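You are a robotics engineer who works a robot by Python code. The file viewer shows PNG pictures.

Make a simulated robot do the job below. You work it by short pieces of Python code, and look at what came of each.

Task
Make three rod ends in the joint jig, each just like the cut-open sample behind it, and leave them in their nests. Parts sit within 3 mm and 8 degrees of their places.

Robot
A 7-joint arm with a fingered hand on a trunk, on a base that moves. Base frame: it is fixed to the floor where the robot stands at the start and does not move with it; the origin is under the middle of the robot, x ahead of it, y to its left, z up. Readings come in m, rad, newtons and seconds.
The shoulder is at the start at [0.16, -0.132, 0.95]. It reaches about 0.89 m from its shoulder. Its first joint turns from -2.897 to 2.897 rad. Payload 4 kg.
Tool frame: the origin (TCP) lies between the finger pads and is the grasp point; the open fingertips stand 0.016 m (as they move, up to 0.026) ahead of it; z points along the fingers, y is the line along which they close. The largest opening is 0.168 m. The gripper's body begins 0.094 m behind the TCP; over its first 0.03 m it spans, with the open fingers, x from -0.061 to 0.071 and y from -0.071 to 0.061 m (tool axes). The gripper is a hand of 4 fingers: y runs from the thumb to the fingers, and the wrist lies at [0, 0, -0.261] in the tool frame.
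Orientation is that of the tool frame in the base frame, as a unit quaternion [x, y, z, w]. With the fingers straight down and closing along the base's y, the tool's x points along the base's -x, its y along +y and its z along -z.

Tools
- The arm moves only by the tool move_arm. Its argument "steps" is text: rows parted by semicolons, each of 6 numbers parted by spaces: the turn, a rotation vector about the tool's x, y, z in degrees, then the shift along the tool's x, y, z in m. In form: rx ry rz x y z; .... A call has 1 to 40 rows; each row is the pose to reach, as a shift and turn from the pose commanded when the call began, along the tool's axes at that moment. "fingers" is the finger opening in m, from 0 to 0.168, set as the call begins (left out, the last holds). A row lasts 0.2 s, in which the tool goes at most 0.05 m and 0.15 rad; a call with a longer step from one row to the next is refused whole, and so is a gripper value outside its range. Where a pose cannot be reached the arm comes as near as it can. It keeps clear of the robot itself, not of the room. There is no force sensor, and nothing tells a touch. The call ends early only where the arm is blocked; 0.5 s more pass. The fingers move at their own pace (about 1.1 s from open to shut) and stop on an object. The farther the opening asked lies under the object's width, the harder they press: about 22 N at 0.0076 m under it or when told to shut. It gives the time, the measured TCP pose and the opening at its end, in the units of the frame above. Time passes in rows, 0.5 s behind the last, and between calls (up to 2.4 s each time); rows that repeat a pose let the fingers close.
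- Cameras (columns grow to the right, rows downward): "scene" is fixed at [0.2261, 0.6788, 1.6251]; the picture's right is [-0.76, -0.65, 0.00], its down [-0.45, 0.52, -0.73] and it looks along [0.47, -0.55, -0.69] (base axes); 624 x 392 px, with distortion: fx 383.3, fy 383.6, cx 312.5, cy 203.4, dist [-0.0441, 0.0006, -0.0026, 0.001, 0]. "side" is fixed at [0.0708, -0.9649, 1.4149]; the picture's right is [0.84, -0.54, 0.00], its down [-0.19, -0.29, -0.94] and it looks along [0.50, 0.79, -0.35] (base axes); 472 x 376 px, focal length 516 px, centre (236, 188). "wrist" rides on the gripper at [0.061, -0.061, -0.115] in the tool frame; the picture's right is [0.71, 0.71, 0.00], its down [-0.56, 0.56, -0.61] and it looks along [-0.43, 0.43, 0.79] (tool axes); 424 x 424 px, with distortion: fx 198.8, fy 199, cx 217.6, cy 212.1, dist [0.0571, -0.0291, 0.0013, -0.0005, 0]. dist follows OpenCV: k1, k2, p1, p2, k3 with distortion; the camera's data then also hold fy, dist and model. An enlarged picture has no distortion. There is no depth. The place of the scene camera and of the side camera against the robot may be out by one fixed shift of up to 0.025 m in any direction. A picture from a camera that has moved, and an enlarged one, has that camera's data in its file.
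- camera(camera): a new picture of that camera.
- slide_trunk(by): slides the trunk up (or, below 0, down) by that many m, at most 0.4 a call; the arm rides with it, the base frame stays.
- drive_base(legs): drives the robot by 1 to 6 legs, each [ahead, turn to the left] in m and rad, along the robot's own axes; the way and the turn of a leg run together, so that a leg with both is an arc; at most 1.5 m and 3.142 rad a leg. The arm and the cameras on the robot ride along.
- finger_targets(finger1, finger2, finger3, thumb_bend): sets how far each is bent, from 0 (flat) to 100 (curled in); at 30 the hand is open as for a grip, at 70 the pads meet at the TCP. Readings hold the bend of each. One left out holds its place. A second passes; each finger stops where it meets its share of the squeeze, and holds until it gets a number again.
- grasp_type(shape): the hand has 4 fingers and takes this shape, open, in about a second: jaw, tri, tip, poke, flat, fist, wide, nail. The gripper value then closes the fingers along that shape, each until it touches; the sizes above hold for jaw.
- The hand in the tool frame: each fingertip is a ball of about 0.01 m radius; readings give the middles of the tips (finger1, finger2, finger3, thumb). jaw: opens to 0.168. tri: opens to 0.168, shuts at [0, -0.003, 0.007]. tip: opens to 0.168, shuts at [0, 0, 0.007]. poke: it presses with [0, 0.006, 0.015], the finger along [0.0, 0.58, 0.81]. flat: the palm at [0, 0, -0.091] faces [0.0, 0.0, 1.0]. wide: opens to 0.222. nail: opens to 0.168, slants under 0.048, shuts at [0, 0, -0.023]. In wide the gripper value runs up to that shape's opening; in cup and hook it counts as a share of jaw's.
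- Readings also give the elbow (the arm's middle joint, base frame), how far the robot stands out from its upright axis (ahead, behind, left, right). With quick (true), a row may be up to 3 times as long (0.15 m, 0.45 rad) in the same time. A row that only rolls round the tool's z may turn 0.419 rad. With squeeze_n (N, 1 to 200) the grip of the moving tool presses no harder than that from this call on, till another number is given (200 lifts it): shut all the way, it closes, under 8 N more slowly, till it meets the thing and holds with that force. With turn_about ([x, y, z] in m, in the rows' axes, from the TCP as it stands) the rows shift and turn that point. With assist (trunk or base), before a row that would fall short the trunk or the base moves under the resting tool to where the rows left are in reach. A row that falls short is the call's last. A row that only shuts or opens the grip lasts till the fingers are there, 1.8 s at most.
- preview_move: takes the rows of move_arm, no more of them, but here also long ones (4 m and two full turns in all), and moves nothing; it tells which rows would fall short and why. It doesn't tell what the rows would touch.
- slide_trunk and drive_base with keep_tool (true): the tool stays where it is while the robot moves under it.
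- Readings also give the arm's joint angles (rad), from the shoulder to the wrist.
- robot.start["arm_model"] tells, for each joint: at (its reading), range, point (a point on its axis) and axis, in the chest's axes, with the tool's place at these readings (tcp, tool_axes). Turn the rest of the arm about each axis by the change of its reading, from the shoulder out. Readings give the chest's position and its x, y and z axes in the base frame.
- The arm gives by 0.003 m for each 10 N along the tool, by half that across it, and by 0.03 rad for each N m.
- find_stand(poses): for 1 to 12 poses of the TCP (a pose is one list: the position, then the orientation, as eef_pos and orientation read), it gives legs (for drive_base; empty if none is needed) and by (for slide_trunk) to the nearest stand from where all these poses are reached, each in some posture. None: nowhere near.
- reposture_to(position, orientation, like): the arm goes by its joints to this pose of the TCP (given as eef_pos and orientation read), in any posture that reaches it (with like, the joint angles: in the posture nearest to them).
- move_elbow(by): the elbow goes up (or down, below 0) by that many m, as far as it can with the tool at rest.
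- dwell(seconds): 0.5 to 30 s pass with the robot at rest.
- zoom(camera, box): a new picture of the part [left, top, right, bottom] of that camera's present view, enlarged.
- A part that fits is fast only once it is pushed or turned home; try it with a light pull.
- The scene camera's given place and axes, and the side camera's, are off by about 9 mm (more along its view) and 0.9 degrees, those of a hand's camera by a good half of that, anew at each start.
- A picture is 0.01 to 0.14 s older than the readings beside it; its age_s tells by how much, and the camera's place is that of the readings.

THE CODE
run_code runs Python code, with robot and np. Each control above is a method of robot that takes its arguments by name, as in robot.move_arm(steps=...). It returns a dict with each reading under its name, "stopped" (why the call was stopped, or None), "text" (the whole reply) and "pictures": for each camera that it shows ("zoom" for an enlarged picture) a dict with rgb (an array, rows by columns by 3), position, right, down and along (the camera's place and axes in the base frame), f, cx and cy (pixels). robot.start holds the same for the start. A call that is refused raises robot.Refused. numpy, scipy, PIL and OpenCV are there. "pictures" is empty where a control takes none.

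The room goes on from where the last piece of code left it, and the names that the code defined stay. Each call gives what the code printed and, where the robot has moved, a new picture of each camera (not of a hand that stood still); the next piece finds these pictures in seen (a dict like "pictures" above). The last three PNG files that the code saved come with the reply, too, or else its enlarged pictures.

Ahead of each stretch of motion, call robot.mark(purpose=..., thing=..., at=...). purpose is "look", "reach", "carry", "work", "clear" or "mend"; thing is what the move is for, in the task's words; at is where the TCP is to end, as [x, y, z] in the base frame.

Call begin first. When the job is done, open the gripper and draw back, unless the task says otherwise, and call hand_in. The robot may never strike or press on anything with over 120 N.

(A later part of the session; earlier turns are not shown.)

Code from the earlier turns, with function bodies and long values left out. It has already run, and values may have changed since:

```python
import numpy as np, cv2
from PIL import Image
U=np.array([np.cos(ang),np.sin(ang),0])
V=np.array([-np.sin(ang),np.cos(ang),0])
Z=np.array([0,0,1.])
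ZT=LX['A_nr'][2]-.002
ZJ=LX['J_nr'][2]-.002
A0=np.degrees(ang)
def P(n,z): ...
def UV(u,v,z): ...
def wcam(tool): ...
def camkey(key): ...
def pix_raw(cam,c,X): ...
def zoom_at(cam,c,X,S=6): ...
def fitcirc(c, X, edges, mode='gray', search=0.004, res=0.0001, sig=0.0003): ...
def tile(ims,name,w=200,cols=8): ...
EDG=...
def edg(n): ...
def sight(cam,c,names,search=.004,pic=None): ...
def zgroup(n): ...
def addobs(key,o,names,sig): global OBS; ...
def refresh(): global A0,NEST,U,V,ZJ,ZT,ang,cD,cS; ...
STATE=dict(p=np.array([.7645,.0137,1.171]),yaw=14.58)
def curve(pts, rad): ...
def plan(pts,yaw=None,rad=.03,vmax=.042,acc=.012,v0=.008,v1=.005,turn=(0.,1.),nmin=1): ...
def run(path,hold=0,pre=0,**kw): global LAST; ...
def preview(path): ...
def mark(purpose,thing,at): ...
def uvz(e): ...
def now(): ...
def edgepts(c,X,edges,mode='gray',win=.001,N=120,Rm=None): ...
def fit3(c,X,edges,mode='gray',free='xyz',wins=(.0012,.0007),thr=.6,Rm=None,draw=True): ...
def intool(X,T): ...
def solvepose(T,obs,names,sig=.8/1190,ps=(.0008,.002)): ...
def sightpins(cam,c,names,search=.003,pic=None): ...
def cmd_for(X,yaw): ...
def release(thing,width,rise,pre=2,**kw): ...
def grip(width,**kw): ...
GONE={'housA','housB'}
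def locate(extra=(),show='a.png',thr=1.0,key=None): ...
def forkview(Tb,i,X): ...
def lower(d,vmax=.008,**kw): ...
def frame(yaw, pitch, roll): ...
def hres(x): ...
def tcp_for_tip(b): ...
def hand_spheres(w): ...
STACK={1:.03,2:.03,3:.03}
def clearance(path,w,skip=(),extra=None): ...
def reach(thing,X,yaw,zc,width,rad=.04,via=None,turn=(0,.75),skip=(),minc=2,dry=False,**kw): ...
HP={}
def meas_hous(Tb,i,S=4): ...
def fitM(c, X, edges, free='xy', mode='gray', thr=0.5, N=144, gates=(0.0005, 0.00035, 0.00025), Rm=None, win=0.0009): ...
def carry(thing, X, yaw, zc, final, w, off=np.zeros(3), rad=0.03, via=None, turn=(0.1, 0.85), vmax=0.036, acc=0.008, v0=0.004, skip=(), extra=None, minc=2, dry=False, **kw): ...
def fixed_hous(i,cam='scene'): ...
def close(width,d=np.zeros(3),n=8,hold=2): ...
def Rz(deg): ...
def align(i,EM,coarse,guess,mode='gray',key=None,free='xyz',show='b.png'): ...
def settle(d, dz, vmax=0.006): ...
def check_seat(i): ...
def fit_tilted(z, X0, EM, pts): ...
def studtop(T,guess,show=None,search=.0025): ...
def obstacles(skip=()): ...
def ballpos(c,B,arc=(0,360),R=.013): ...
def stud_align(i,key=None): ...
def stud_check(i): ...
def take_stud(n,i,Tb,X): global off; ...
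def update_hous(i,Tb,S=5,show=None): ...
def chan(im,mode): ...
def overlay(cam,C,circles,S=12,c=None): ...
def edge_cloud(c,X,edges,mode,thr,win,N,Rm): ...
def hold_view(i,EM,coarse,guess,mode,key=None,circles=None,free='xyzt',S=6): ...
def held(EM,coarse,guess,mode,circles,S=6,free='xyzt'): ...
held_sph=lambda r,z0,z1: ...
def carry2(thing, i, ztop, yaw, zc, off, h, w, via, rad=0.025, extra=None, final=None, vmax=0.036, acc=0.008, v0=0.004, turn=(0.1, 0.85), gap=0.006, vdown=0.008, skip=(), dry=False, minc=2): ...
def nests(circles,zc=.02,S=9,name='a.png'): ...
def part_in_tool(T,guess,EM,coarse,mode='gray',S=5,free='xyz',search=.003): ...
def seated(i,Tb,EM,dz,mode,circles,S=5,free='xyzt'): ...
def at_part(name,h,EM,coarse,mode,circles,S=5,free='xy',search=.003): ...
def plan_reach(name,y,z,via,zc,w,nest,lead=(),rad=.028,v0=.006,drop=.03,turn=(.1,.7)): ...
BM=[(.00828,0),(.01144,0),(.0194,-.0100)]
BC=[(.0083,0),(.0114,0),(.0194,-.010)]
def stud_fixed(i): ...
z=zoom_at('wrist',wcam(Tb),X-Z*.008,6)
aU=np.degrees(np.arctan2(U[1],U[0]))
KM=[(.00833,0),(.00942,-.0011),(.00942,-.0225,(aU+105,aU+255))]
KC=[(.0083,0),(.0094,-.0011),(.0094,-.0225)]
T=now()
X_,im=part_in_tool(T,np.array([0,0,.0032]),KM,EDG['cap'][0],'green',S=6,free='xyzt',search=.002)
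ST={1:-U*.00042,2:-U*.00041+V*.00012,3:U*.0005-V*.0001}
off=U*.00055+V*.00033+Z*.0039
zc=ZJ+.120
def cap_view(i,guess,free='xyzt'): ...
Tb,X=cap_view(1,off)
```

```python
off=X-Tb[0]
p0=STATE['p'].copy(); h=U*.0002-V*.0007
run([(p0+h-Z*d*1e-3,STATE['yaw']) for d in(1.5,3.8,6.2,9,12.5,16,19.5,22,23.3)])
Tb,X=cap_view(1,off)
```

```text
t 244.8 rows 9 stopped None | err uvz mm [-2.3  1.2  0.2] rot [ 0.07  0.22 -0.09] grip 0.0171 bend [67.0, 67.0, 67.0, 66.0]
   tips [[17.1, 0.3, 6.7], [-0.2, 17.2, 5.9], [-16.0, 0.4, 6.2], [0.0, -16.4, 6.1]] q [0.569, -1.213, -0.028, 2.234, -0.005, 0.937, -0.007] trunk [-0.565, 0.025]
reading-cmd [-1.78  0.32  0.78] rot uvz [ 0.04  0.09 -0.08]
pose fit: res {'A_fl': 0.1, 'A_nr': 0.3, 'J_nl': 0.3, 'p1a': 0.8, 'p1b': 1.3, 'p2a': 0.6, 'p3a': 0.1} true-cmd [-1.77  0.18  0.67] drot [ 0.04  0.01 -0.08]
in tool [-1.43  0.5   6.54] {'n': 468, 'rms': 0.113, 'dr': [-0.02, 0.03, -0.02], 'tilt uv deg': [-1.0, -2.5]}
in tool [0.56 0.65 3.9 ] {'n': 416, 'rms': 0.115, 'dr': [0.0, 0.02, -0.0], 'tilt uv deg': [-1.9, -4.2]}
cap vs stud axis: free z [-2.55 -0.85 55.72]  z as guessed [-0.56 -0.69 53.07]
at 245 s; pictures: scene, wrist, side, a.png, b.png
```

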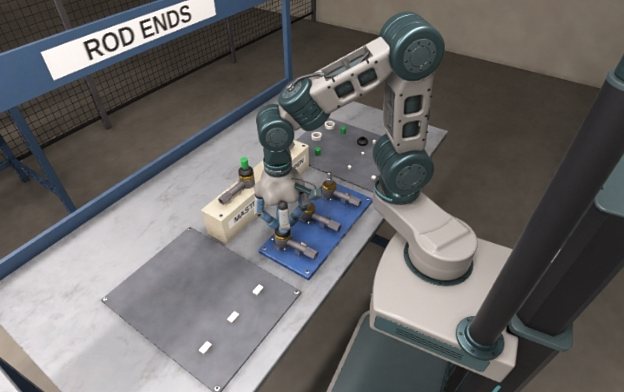

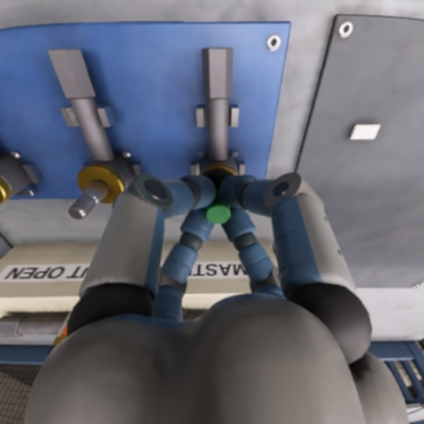

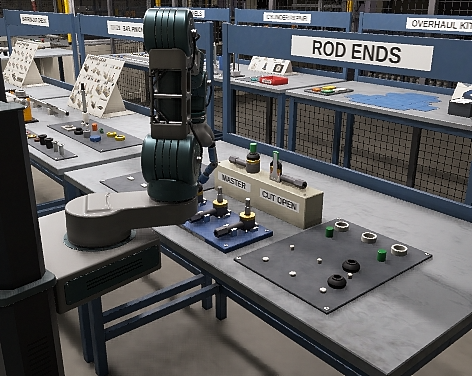

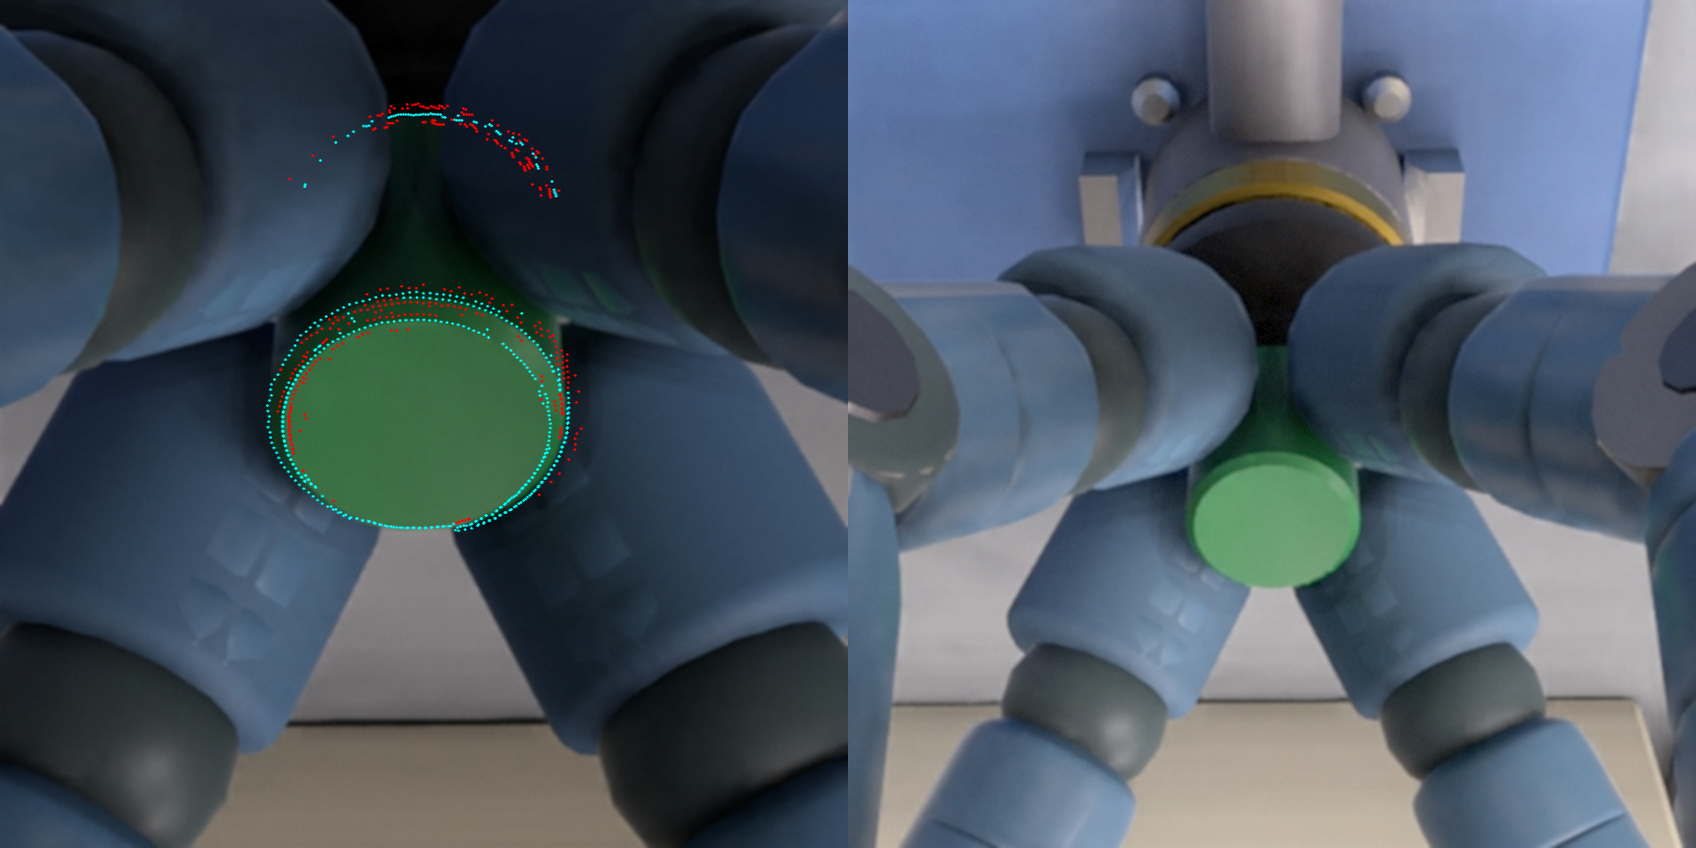

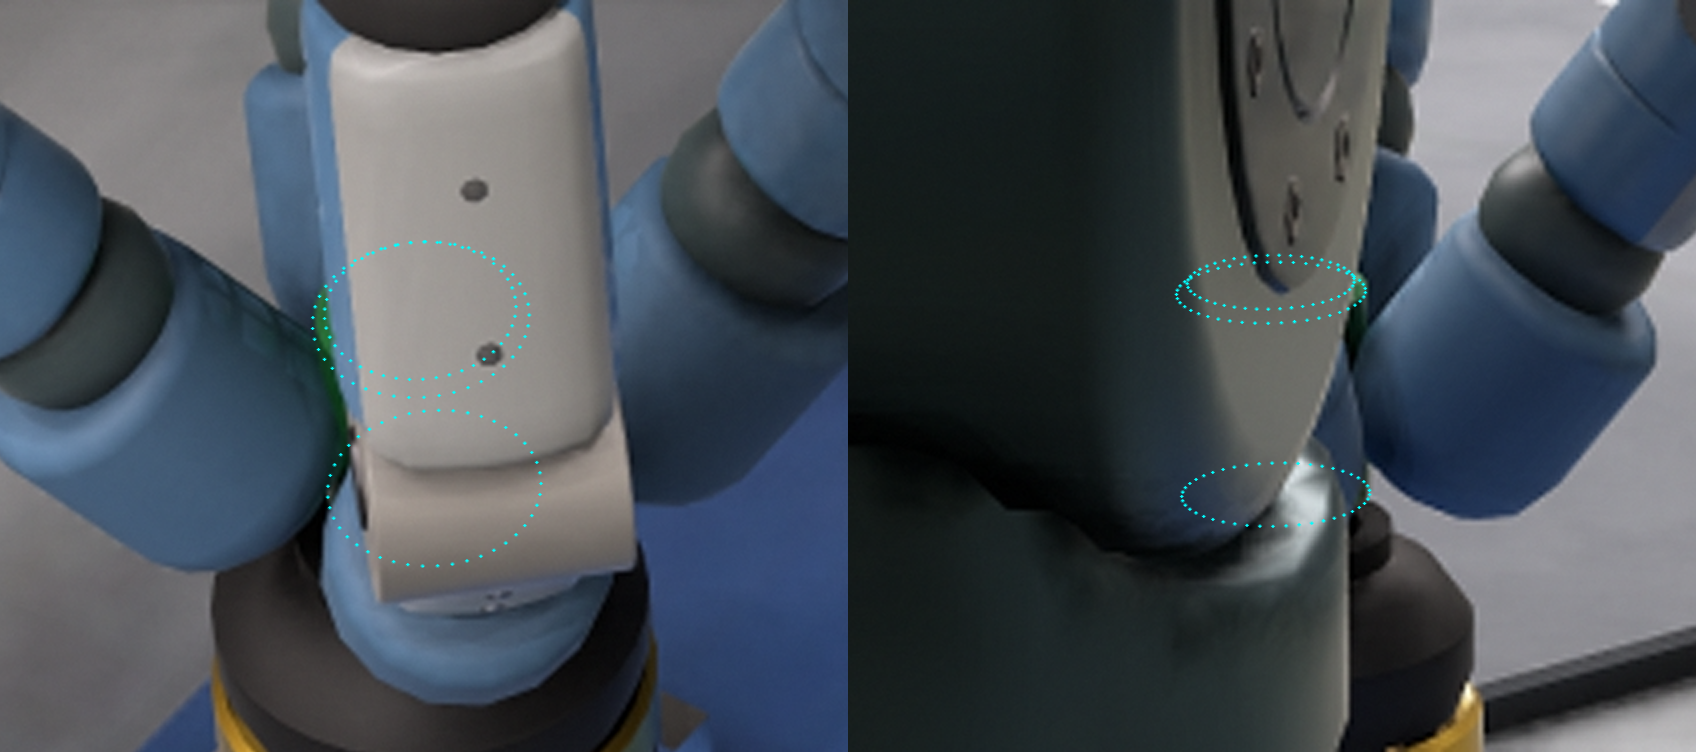

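```python
p0=STATE['p'].copy(); h=U*.0003+V*.0004
mark('work','press the green cap home',p0+h-Z*.0024)
run([(p0+h-Z*d*1e-3,STATE['yaw']) for d in(1.4,2.4)])
Tb,X=cap_view(1,off+Z*.0005)
mark('clear','green cap on the left rod end',STATE['p']+Z*.004)
run([(STATE['p']+Z*d*1e-3,STATE['yaw']) for d in(1.2,2,4)],fingers=.051)
Tb=locate(show=None); X=seated(1,Tb,KM,.0535,'green',KC,S=6,free='xyt')
```

```text
t 245.6 rows 2 stopped None | err uvz mm [-2.   1.4  2.6] rot [ 0.04  0.11 -0.09] grip 0.0171 bend [67.0, 67.0, 67.0, 66.0]
   tips [[17.1, 0.3, 6.7], [-0.2, 17.2, 5.9], [-16.0, 0.4, 6.2], [0.0, -16.4, 6.1]] q [0.567, -1.211, -0.021, 2.232, -0.003, 0.932, -0.009] trunk [-0.565, 0.025]
reading-cmd [0.02 1.11 1.25] rot uvz [ 0.15  0.11 -0.05]
pose fit: res {'A_fl': 0.1, 'A_nr': 0.2, 'J_nl': 0.2, 'p1a': 0.5, 'p1b': 1.2, 'p2a': 0.8, 'p3a': 0.1} true-cmd [-1.31  0.65  1.83] drot [-0.08  0.01 -0.07]
in tool [-1.47  0.62  7.07] {'n': 450, 'rms': 0.103, 'dr': [-0.01, 0.01, 0.0], 'tilt uv deg': [-0.7, -1.9]}
in tool [0.55 0.79 4.4 ] {'n': 404, 'rms': 0.11, 'dr': [-0.01, 0.02, 0.03], 'tilt uv deg': [-1.7, -3.5]}
cap vs stud axis: free z [-1.83  0.14 55.  ]  z as guessed [ 0.18  0.31 52.33]
t 246.6 rows 3 stopped None | err uvz mm [-1.9  0.6  0.7] rot [ 0.07  0.22 -0.09] grip 0.0514 bend [59.0, 59.0, 58.0, 58.0]
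   tips [[33.5, -0.5, 5.1], [0.4, 34.0, 6.1], [-33.9, 0.1, 6.0], [0.3, -34.1, 5.9]] q [0.565, -1.21, -0.028, 2.229, -0.005, 0.944, -0.007] trunk [-0.565, 0.025]
reading-cmd [-1.49  1.79  0.87] rot uvz [-0.02  0.22 -0.09]
pose fit: res {'A_fl': 0.1, 'A_nr': 0.1, 'J_nl': 0.5, 'p1a': 0.4, 'p1b': 1.5, 'p2a': 0.8, 'p3a': 0.2} true-cmd [-1.67  0.69  0.23] drot [ 0.04 -0.04 -0.03]
part vs housing [-0.93  0.37 53.5 ] {'n': 468, 'rms': 0.102, 'dr': [0.01, -0.03, 0.01], 'tilt uv deg': [-0.3, 0.8]}
at 247 s; pictures: scene, wrist, side, a.png, b.png
```

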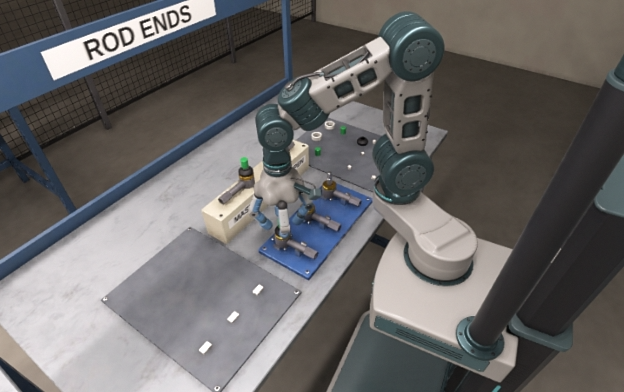

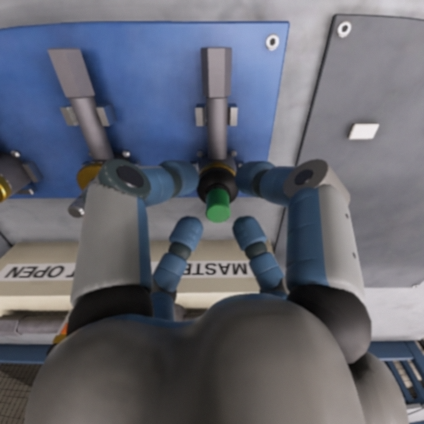

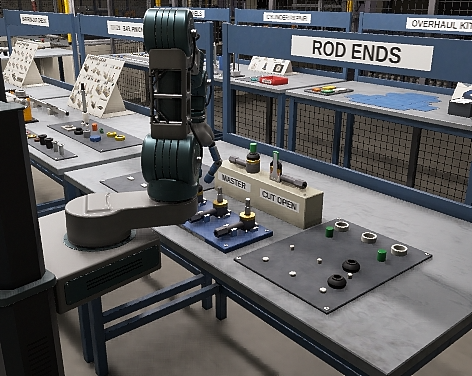

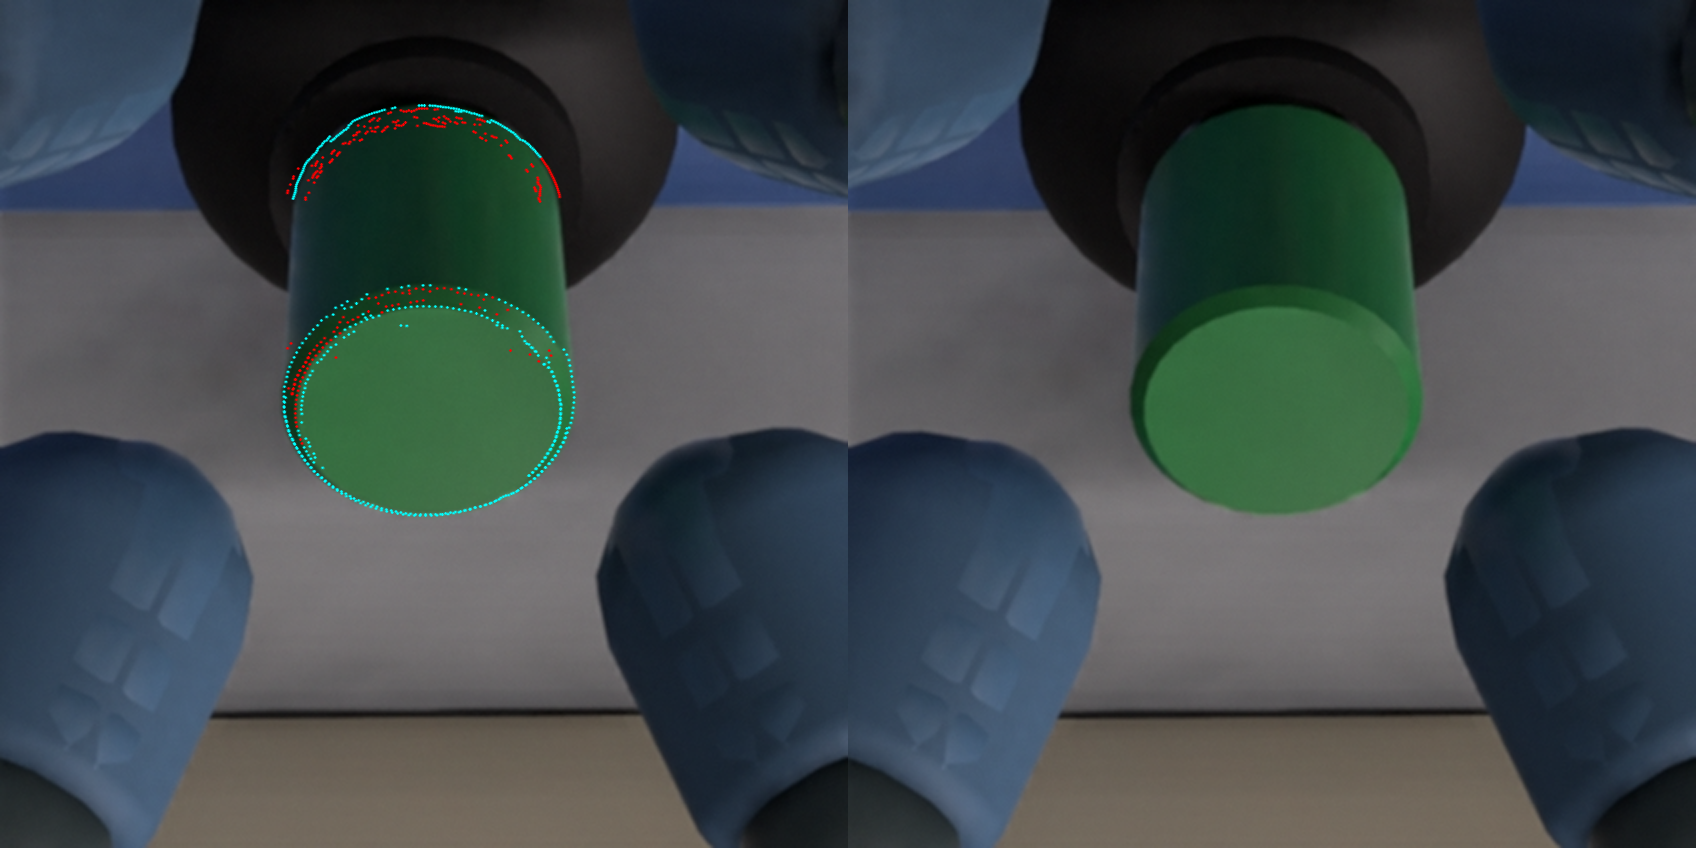

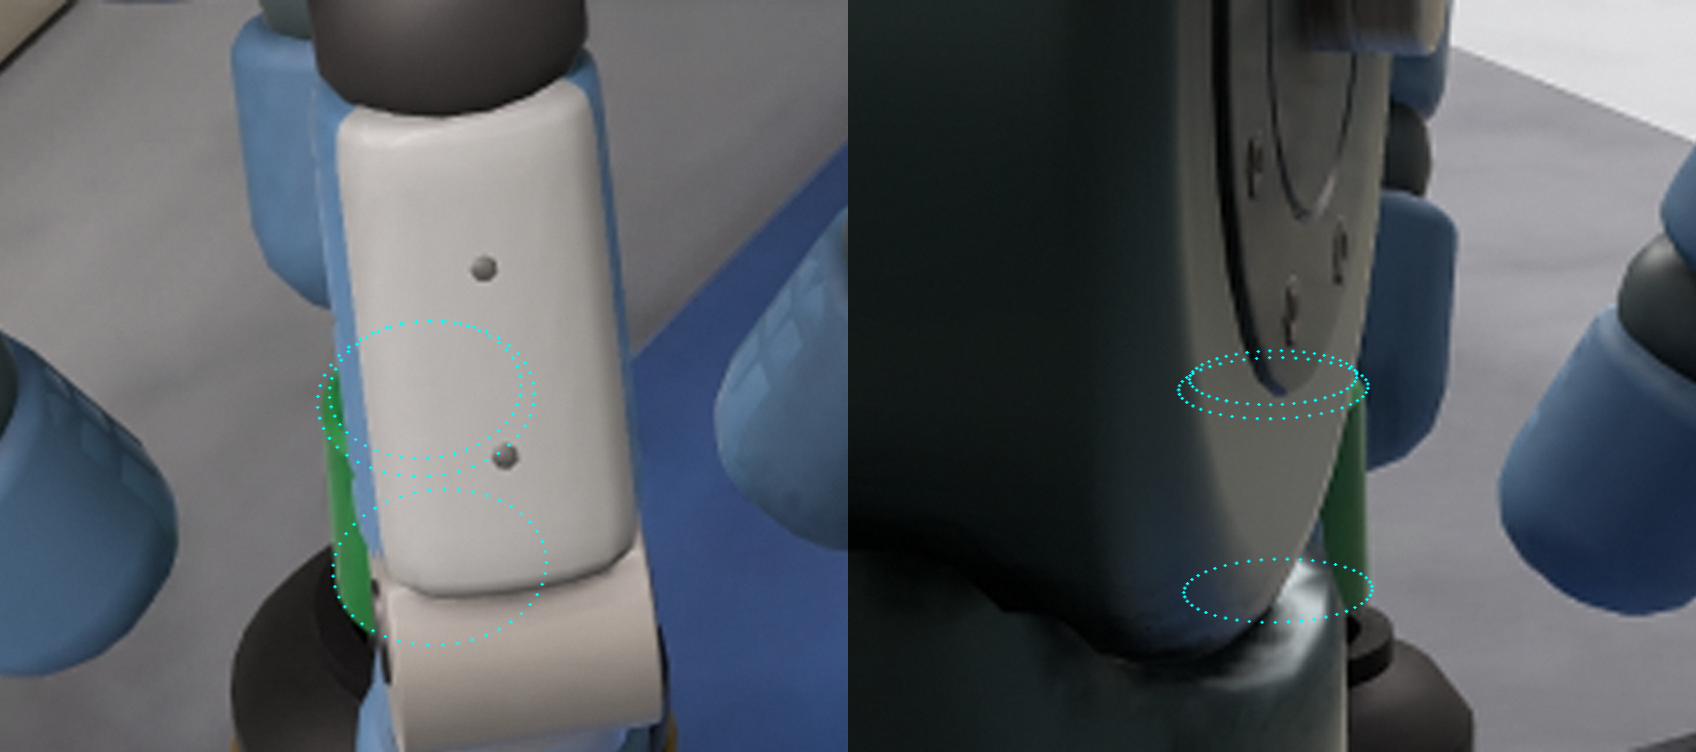

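```python
STACK[1]=.0835; zc=ZJ+.116
t,path=plan_reach('bootB',-17,ZT+.018,[UV(.745,-.25,zc)],zc,.051,1,v0=.010,turn=(.3,.8))
mark('reach','black boot',t); run(path)
Tb,X=at_part('bootB',.019,BM,EDG['boot'][0],'gray',BC)
ALL=[(.0083,.053),(.0094,.0305),(.0114,.0268),(.0194,.0168),(.0199,0)]
nests(ALL,name='c.png')
```

```text
every row is in reach 19 [('t3', 12.2), ('capC', 16.7), ('bootC', 16.9)]
[('nest1', 11.1), ('t3', 12.2), ('nest1top', 13.4)]
t 250.7 rows 19 stopped None | err uvz mm [-1.4 -0.2  2. ] rot [0.  0.  0.2] grip 0.0524 bend [58.0, 58.0, 58.0, 58.0]
   tips [[35.1, -0.8, 5.9], [-0.4, 35.0, 6.0], [-35.0, 0.0, 5.9], [0.3, -34.1, 5.9]] q [1.356, -0.641, 0.553, 1.693, 0.002, 0.895, -1.866] trunk [-0.565, 0.025]
reading-cmd [-0.63 -0.17  0.06] rot uvz [-0.08  0.07  0.22]
pose fit: res {'bootB': 0.2, 'bootC': 0.2} true-cmd [-0.95 -0.37  1.13] drot [ 0.   -0.01  0.04]
in tool [-0.22  0.78  0.17] {'n': 398, 'rms': 0.092, 'dr': [-0.04, 0.09, 0.05]}
part vs known [ 0.05 -0.09  0.  ] | part - TCP uvz [-0.22  0.78  0.17] TCP over tray 18.8
at 251 s; pictures: scene, wrist, side, a.png, b.png, c.png
```

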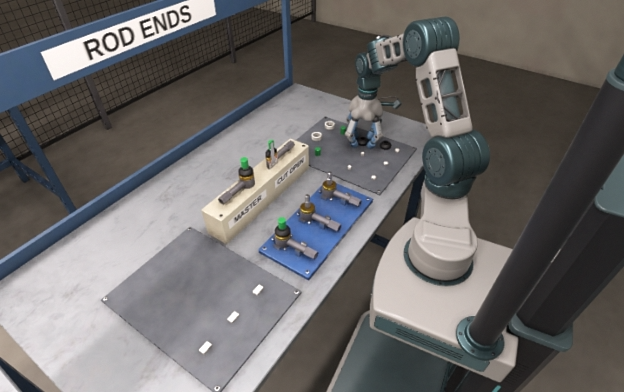

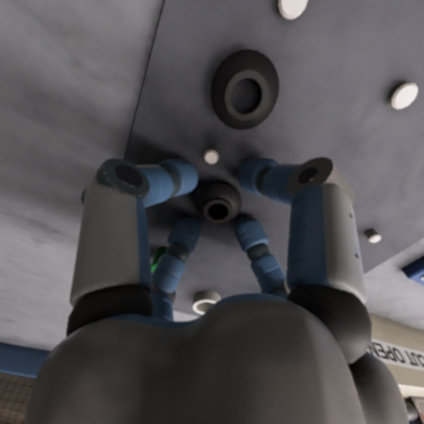

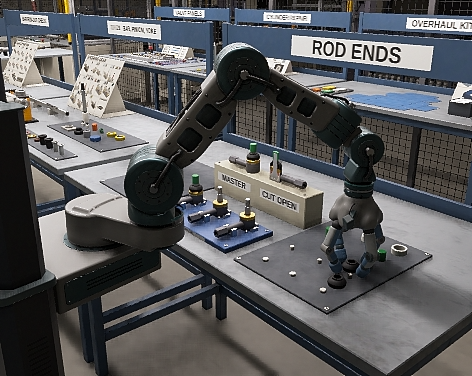

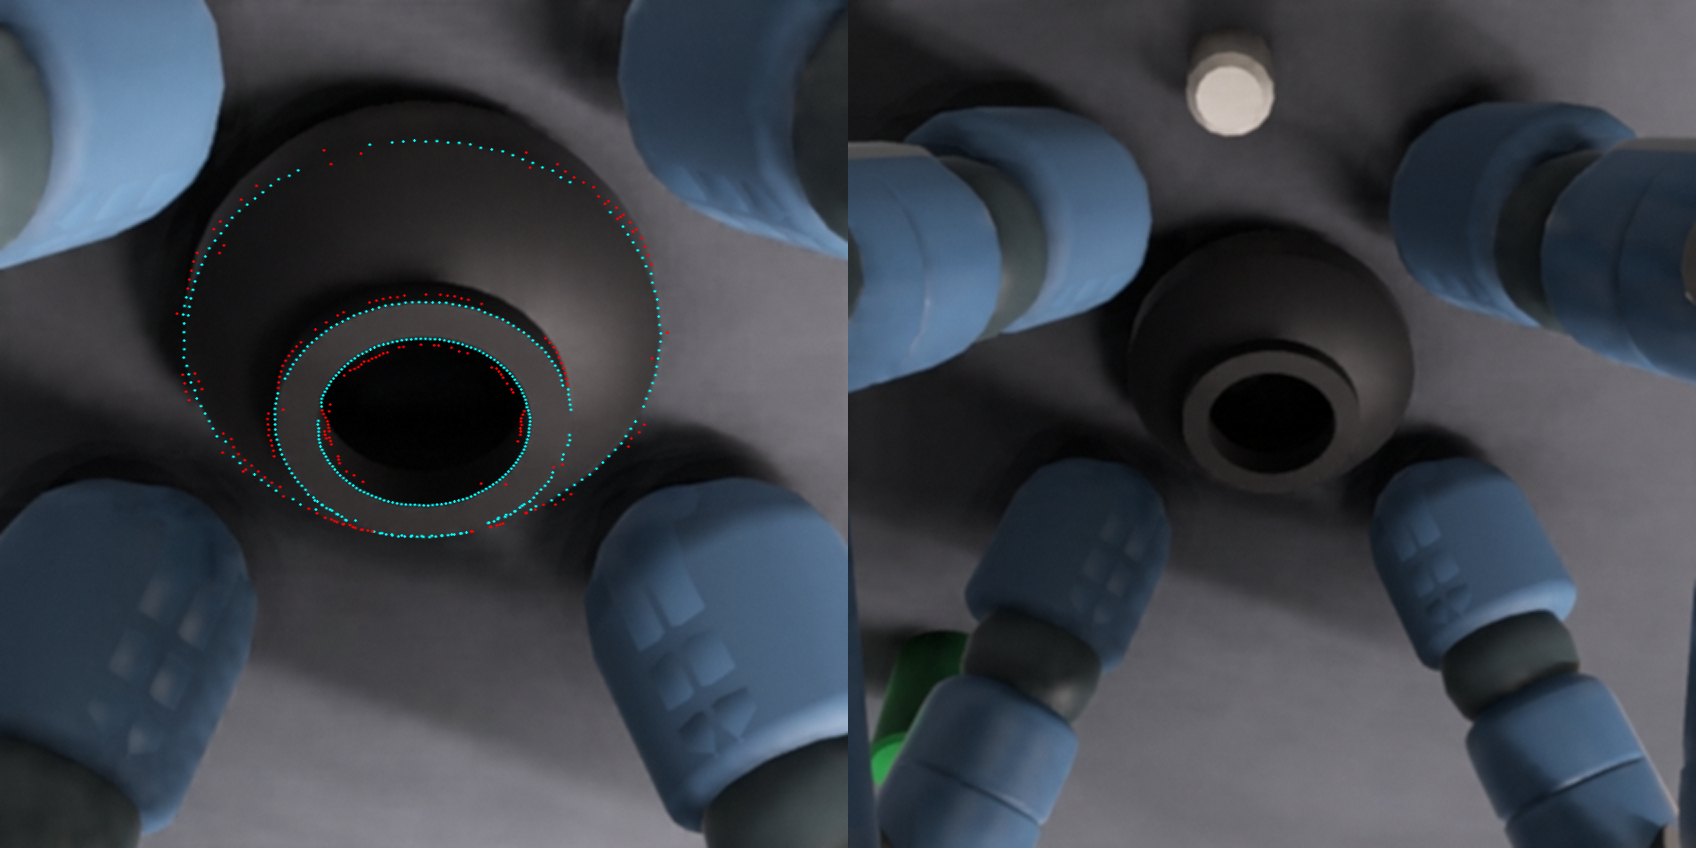

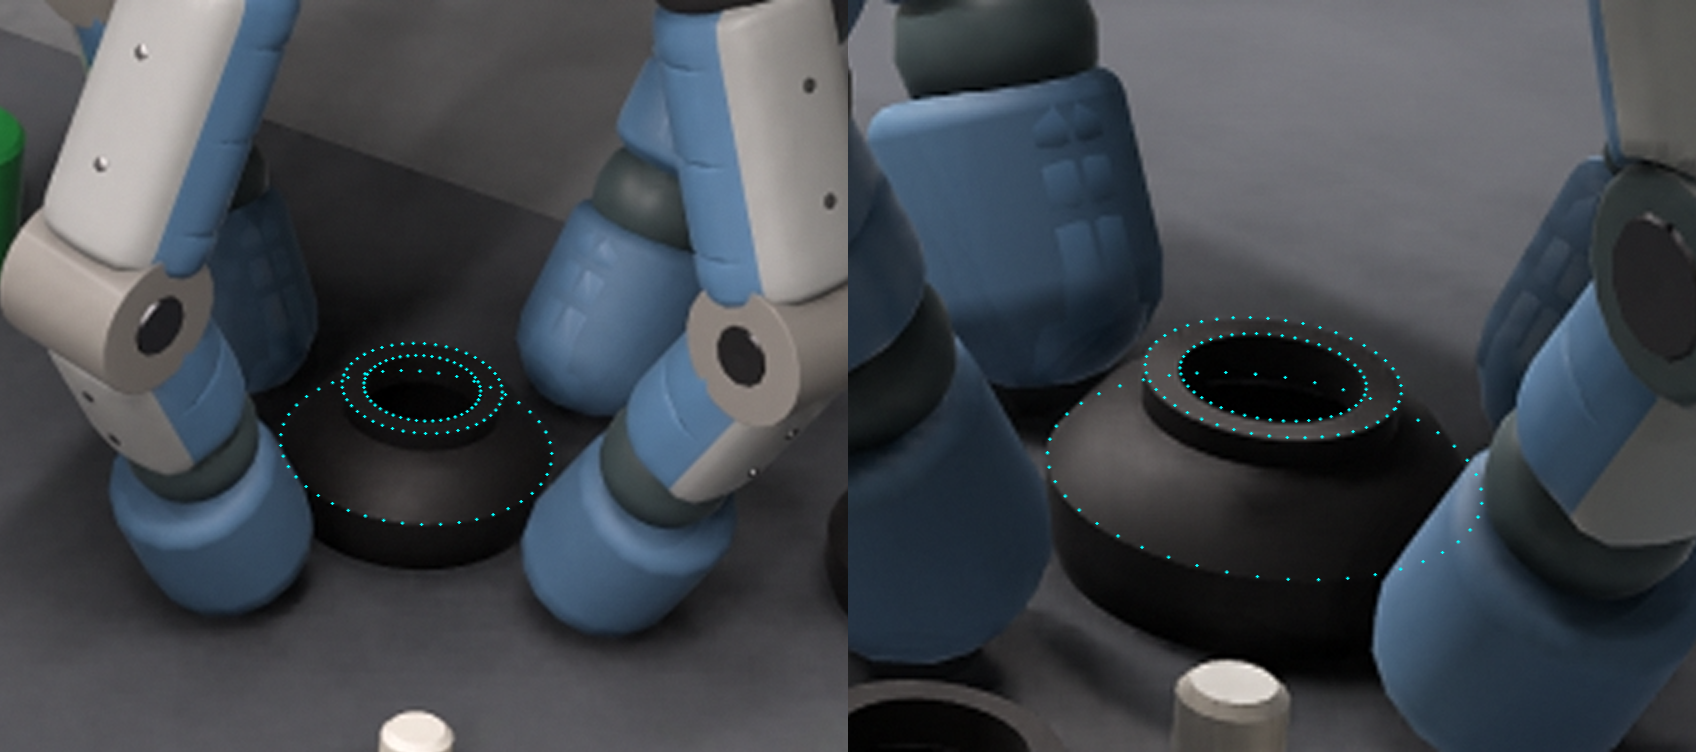

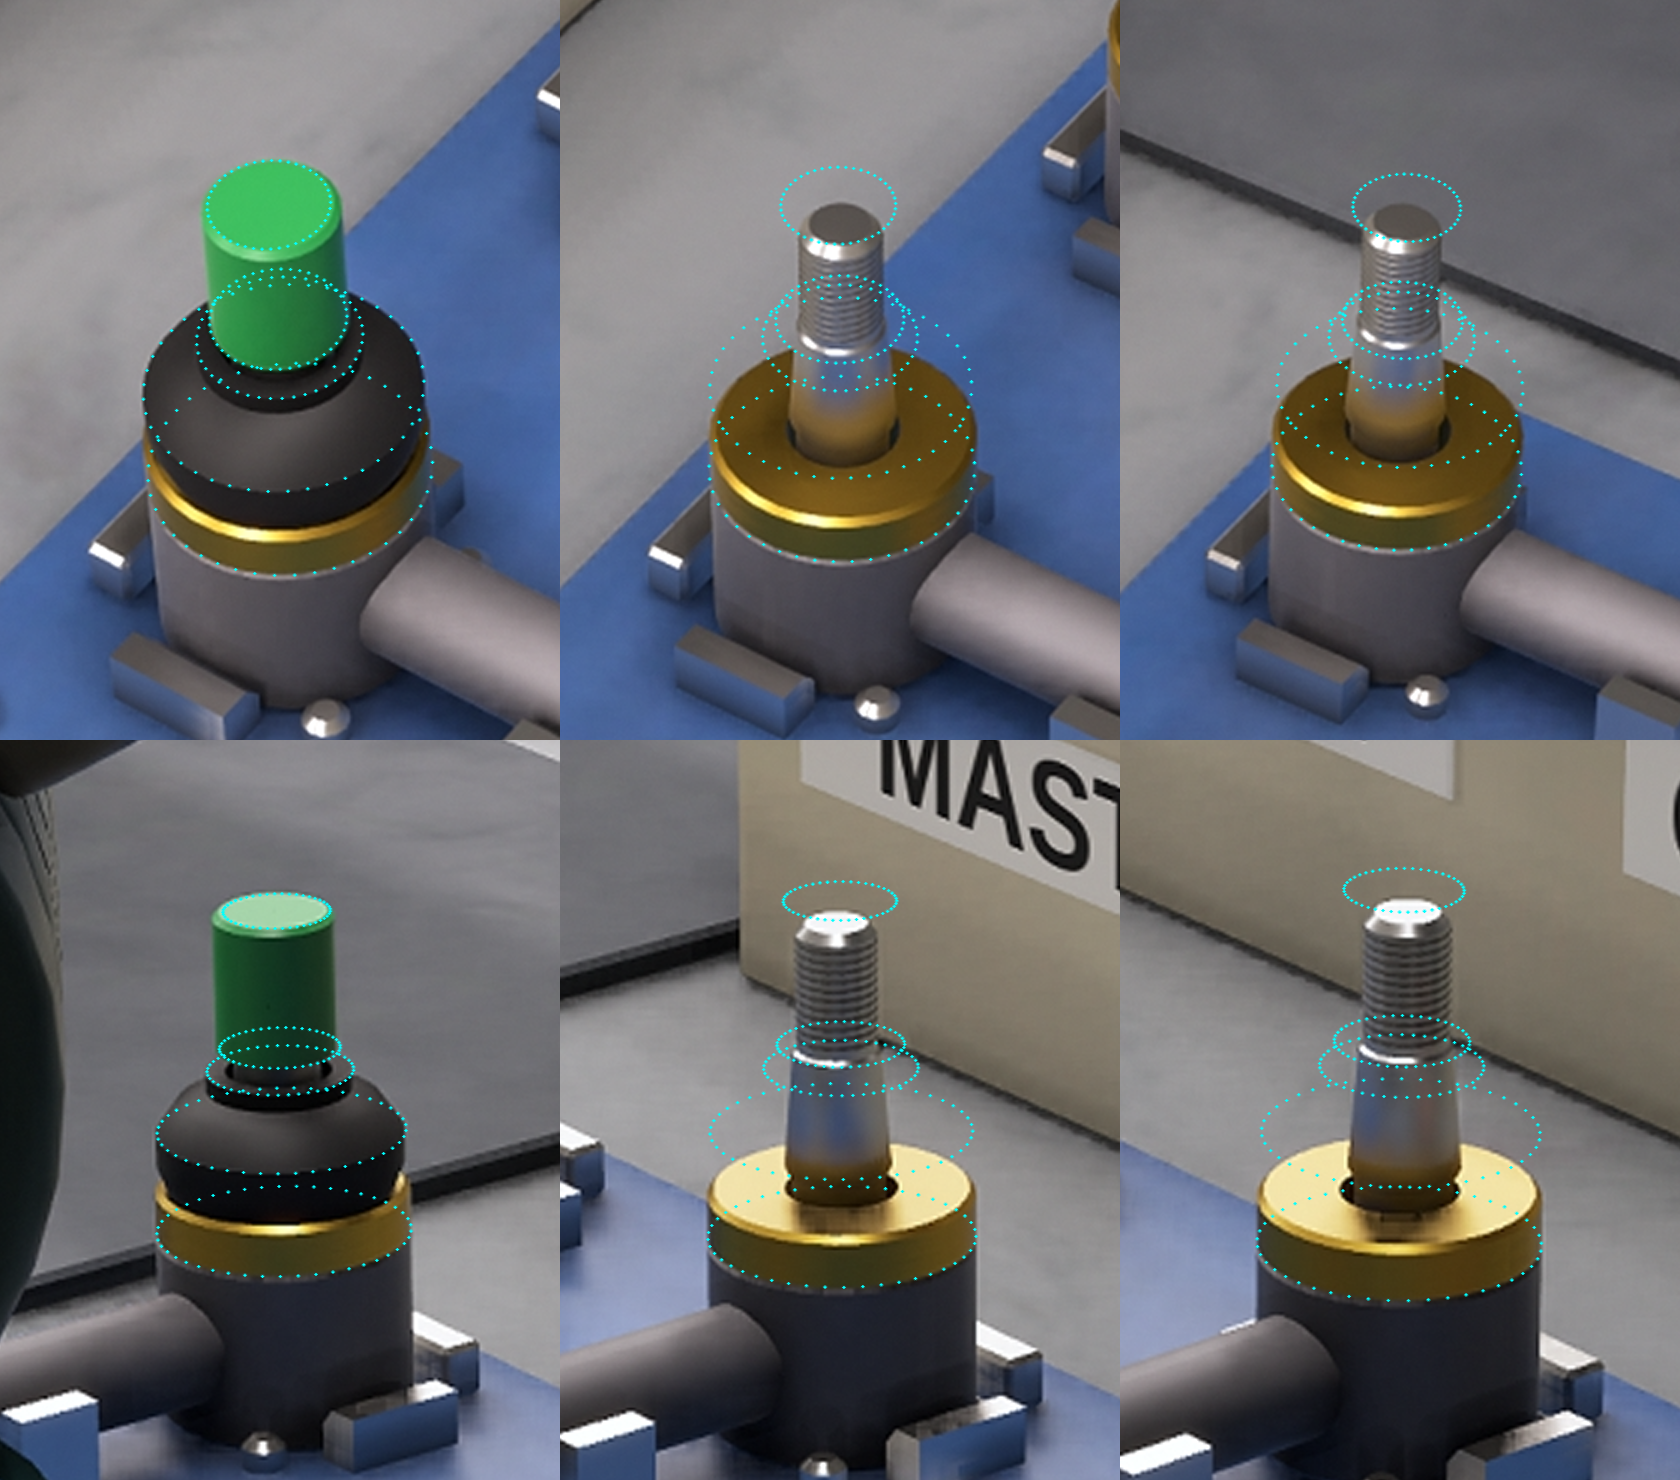

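```python
close(.028,-U*.0002+V*.0005-Z*.0022,n=4,hold=3)
GONE.add('bootB')
mark('carry','black boot to the middle rod end',HP[2]+Z*.026)
run(plan([STATE['p']+Z*.014],vmax=.005,acc=.002,v0=.002,v1=.004))
Tb,X=held(BM,EDG['boot'][0],np.array([0,0,.0005]),'gray',BC)
```

```text
t 251.6 rows 4 stopped None | err uvz mm [-1.5  0.9  3.2] rot [-0.13 -0.22  0.2 ] grip 0.0373 bend [62.0, 62.0, 62.0, 61.0]
   tips [[26.3, 0.0, 6.0], [-0.3, 27.5, 6.1], [-25.9, 0.3, 5.4], [0.4, -25.8, 5.7]] q [1.356, -0.644, 0.55, 1.7, 0.002, 0.888, -1.864] trunk [-0.565, 0.025]
t 252.8 rows 4 stopped None | err uvz mm [-1.1 -0.2  0.3] rot [-0.1   0.12  0.2 ] grip 0.037 bend [62.0, 62.0, 62.0, 61.0]
   tips [[27.4, -0.4, 5.5], [-0.3, 27.5, 6.1], [-25.9, 0.3, 5.4], [0.4, -25.8, 5.7]] q [1.353, -0.639, 0.527, 1.693, 0.002, 0.922, -1.866] trunk [-0.565, 0.025]
reading-cmd [-0.89  0.04  0.26] rot uvz [ 0.02 -0.02  0.23]
pose fit: res {'J_fr': 0.2, 'bootC': 0.1} true-cmd [-1.09 -0.01 -0.6 ] drot [-0.08 -0.01 -0.03]
in tool [0.01 1.17 0.69] {'n': 386, 'rms': 0.082, 'dr': [-0.03, 0.03, -0.01], 'tilt uv deg': [-0.3, -0.2]}
part over tray 29.6
at 253 s; pictures: scene, wrist, side, a.png, b.png
```

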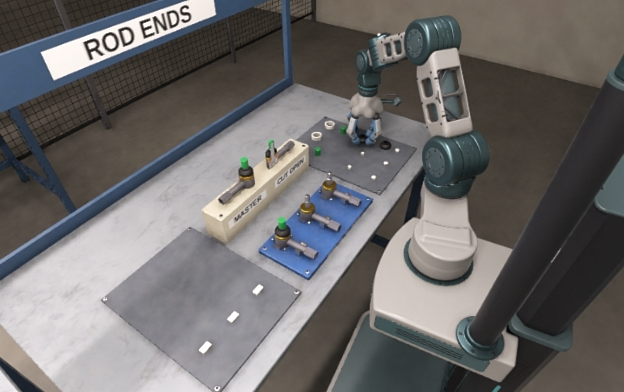

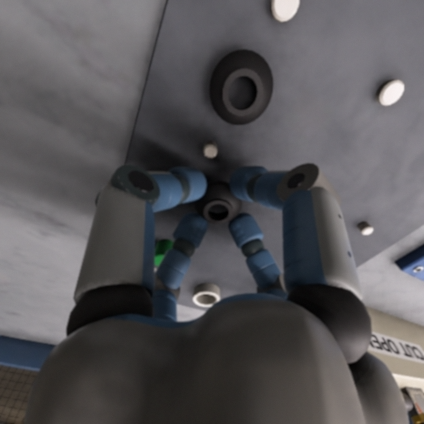

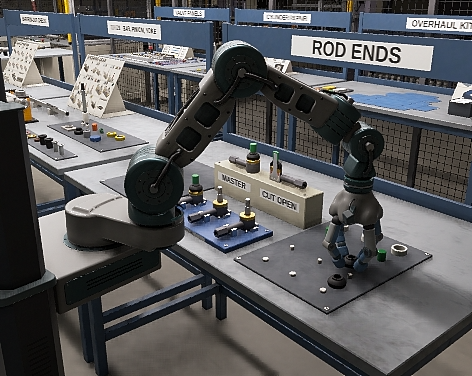

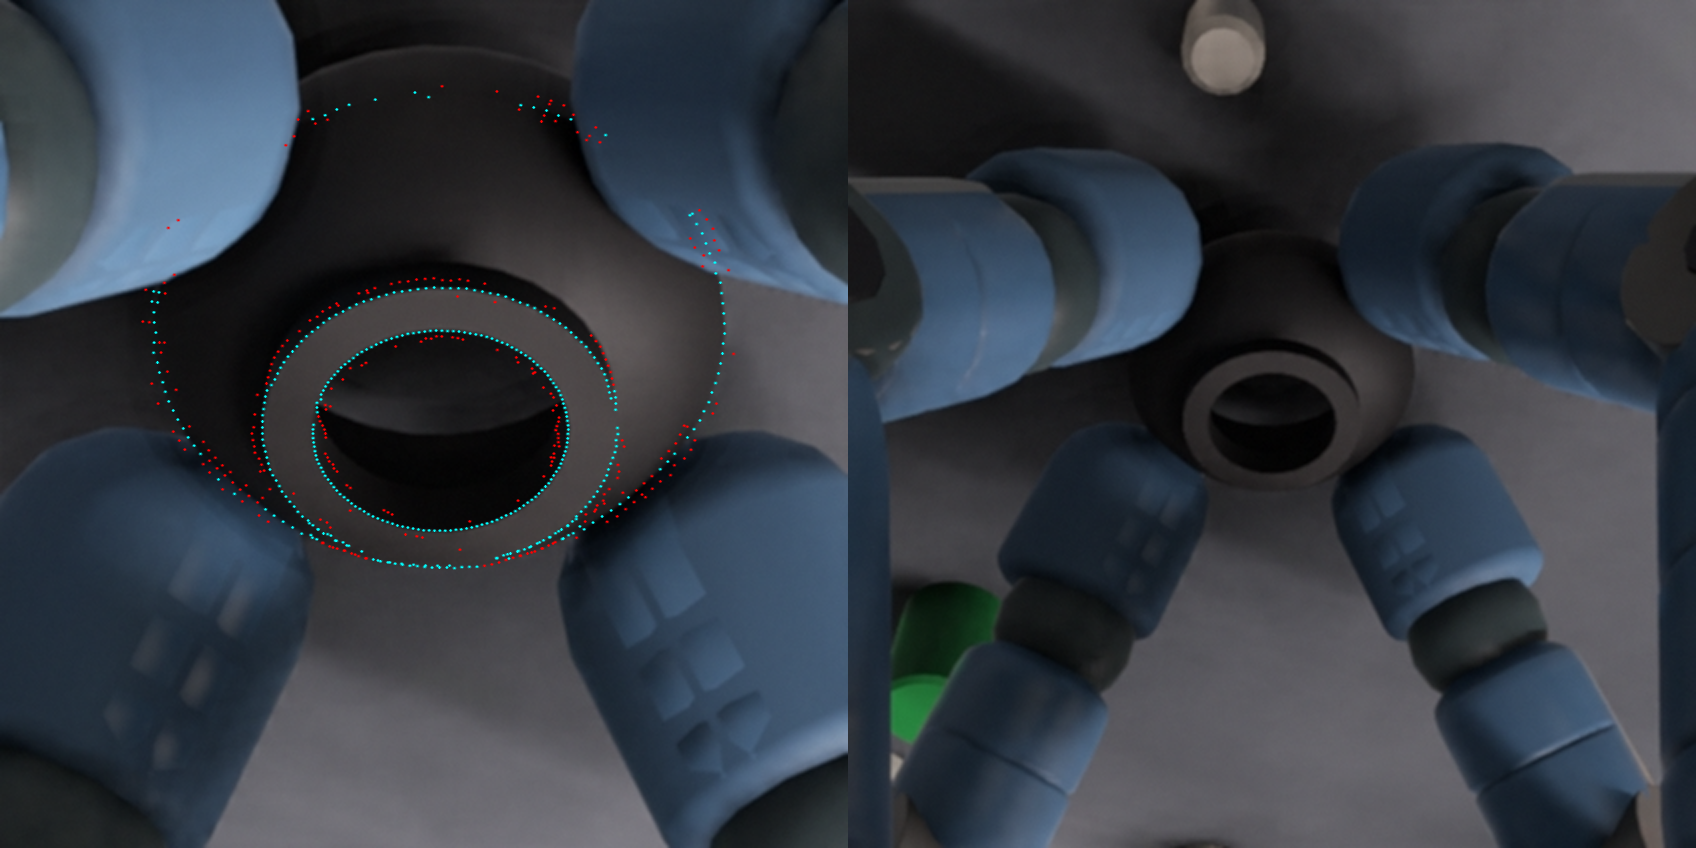

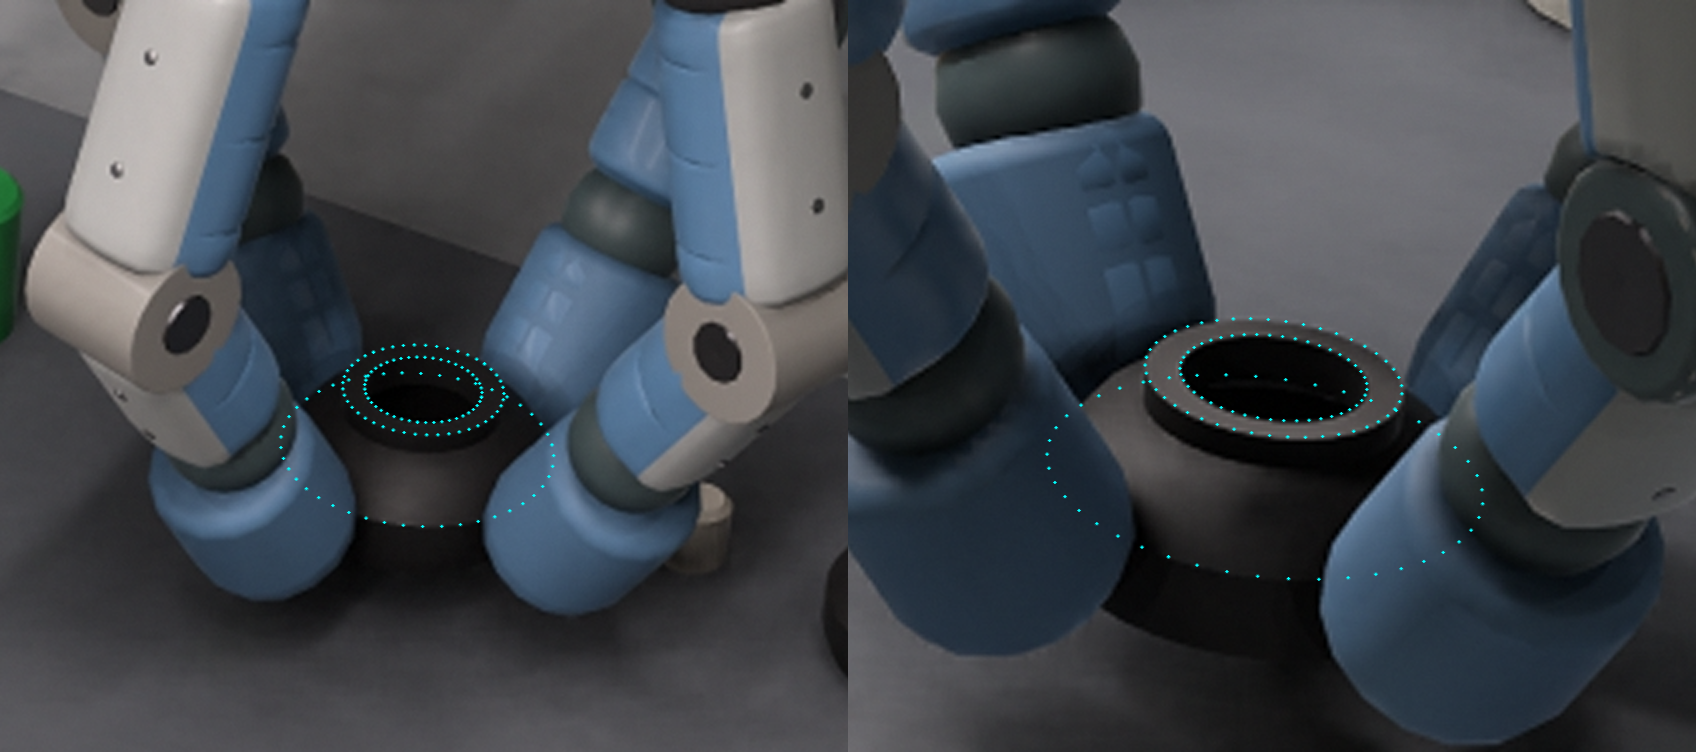

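```python
off=Rz(-28)@(X-Tb[0]); zc=ZJ+.119
carry2('black boot to the middle rod end',2,.064,A0-45,zc,off,.019,.036,[UV(.755,-.06,zc)],rad=.04,extra=held_sph(.0165,.010,.016),final=HP[2]+Z*.027,vmax=.034,acc=.006,gap=.005,turn=(.15,.7))
Tb,X=hold_view(2,BM,EDG['boot'][0],off,'gray',circles=BC)
```

```text
clearance [('nest2top', 5.9), ('t3', 15.6), ('nest3top', 21.3)] 19 3 every row is in reach
t 257.7 rows 22 stopped None | err uvz mm [-2.3  0.7  1. ] rot [0.   0.   0.16] grip 0.0367 bend [62.0, 62.0, 62.0, 62.0]
   tips [[26.6, 0.2, 6.6], [-0.3, 27.5, 6.1], [-25.9, 0.3, 5.4], [0.4, -25.8, 5.7]] q [0.787, -1.148, -0.171, 2.328, 0.0, 0.986, -0.3] trunk [-0.565, 0.025]
reading-cmd [-1.04 -0.13 -0.83] rot uvz [0.01 0.02 0.21]
pose fit: res {'J_nl': 0.8, 'J_nr': 0.9, 'S_l': 12.7, 'p1b': 1.8, 'p2a': 1.3, 'p3a': 1.1} true-cmd [-1.41 -0.19  0.06] drot [ 0.    0.16 -0.  ]
in tool [0.87 1.03 0.47] {'n': 386, 'rms': 0.076, 'dr': [0.02, 0.01, -0.06], 'tilt uv deg': [0.4, -0.1]}
housing now vs known [0.07 0.3  0.  ] {'n': 179, 'rms': 0.132, 'dr': [-0.04, 0.01, -0.02, -0.03]}
part vs known housing [-0.1  -0.69 63.53]
at 258 s; pictures: scene, wrist, side, a.png, b.png
```

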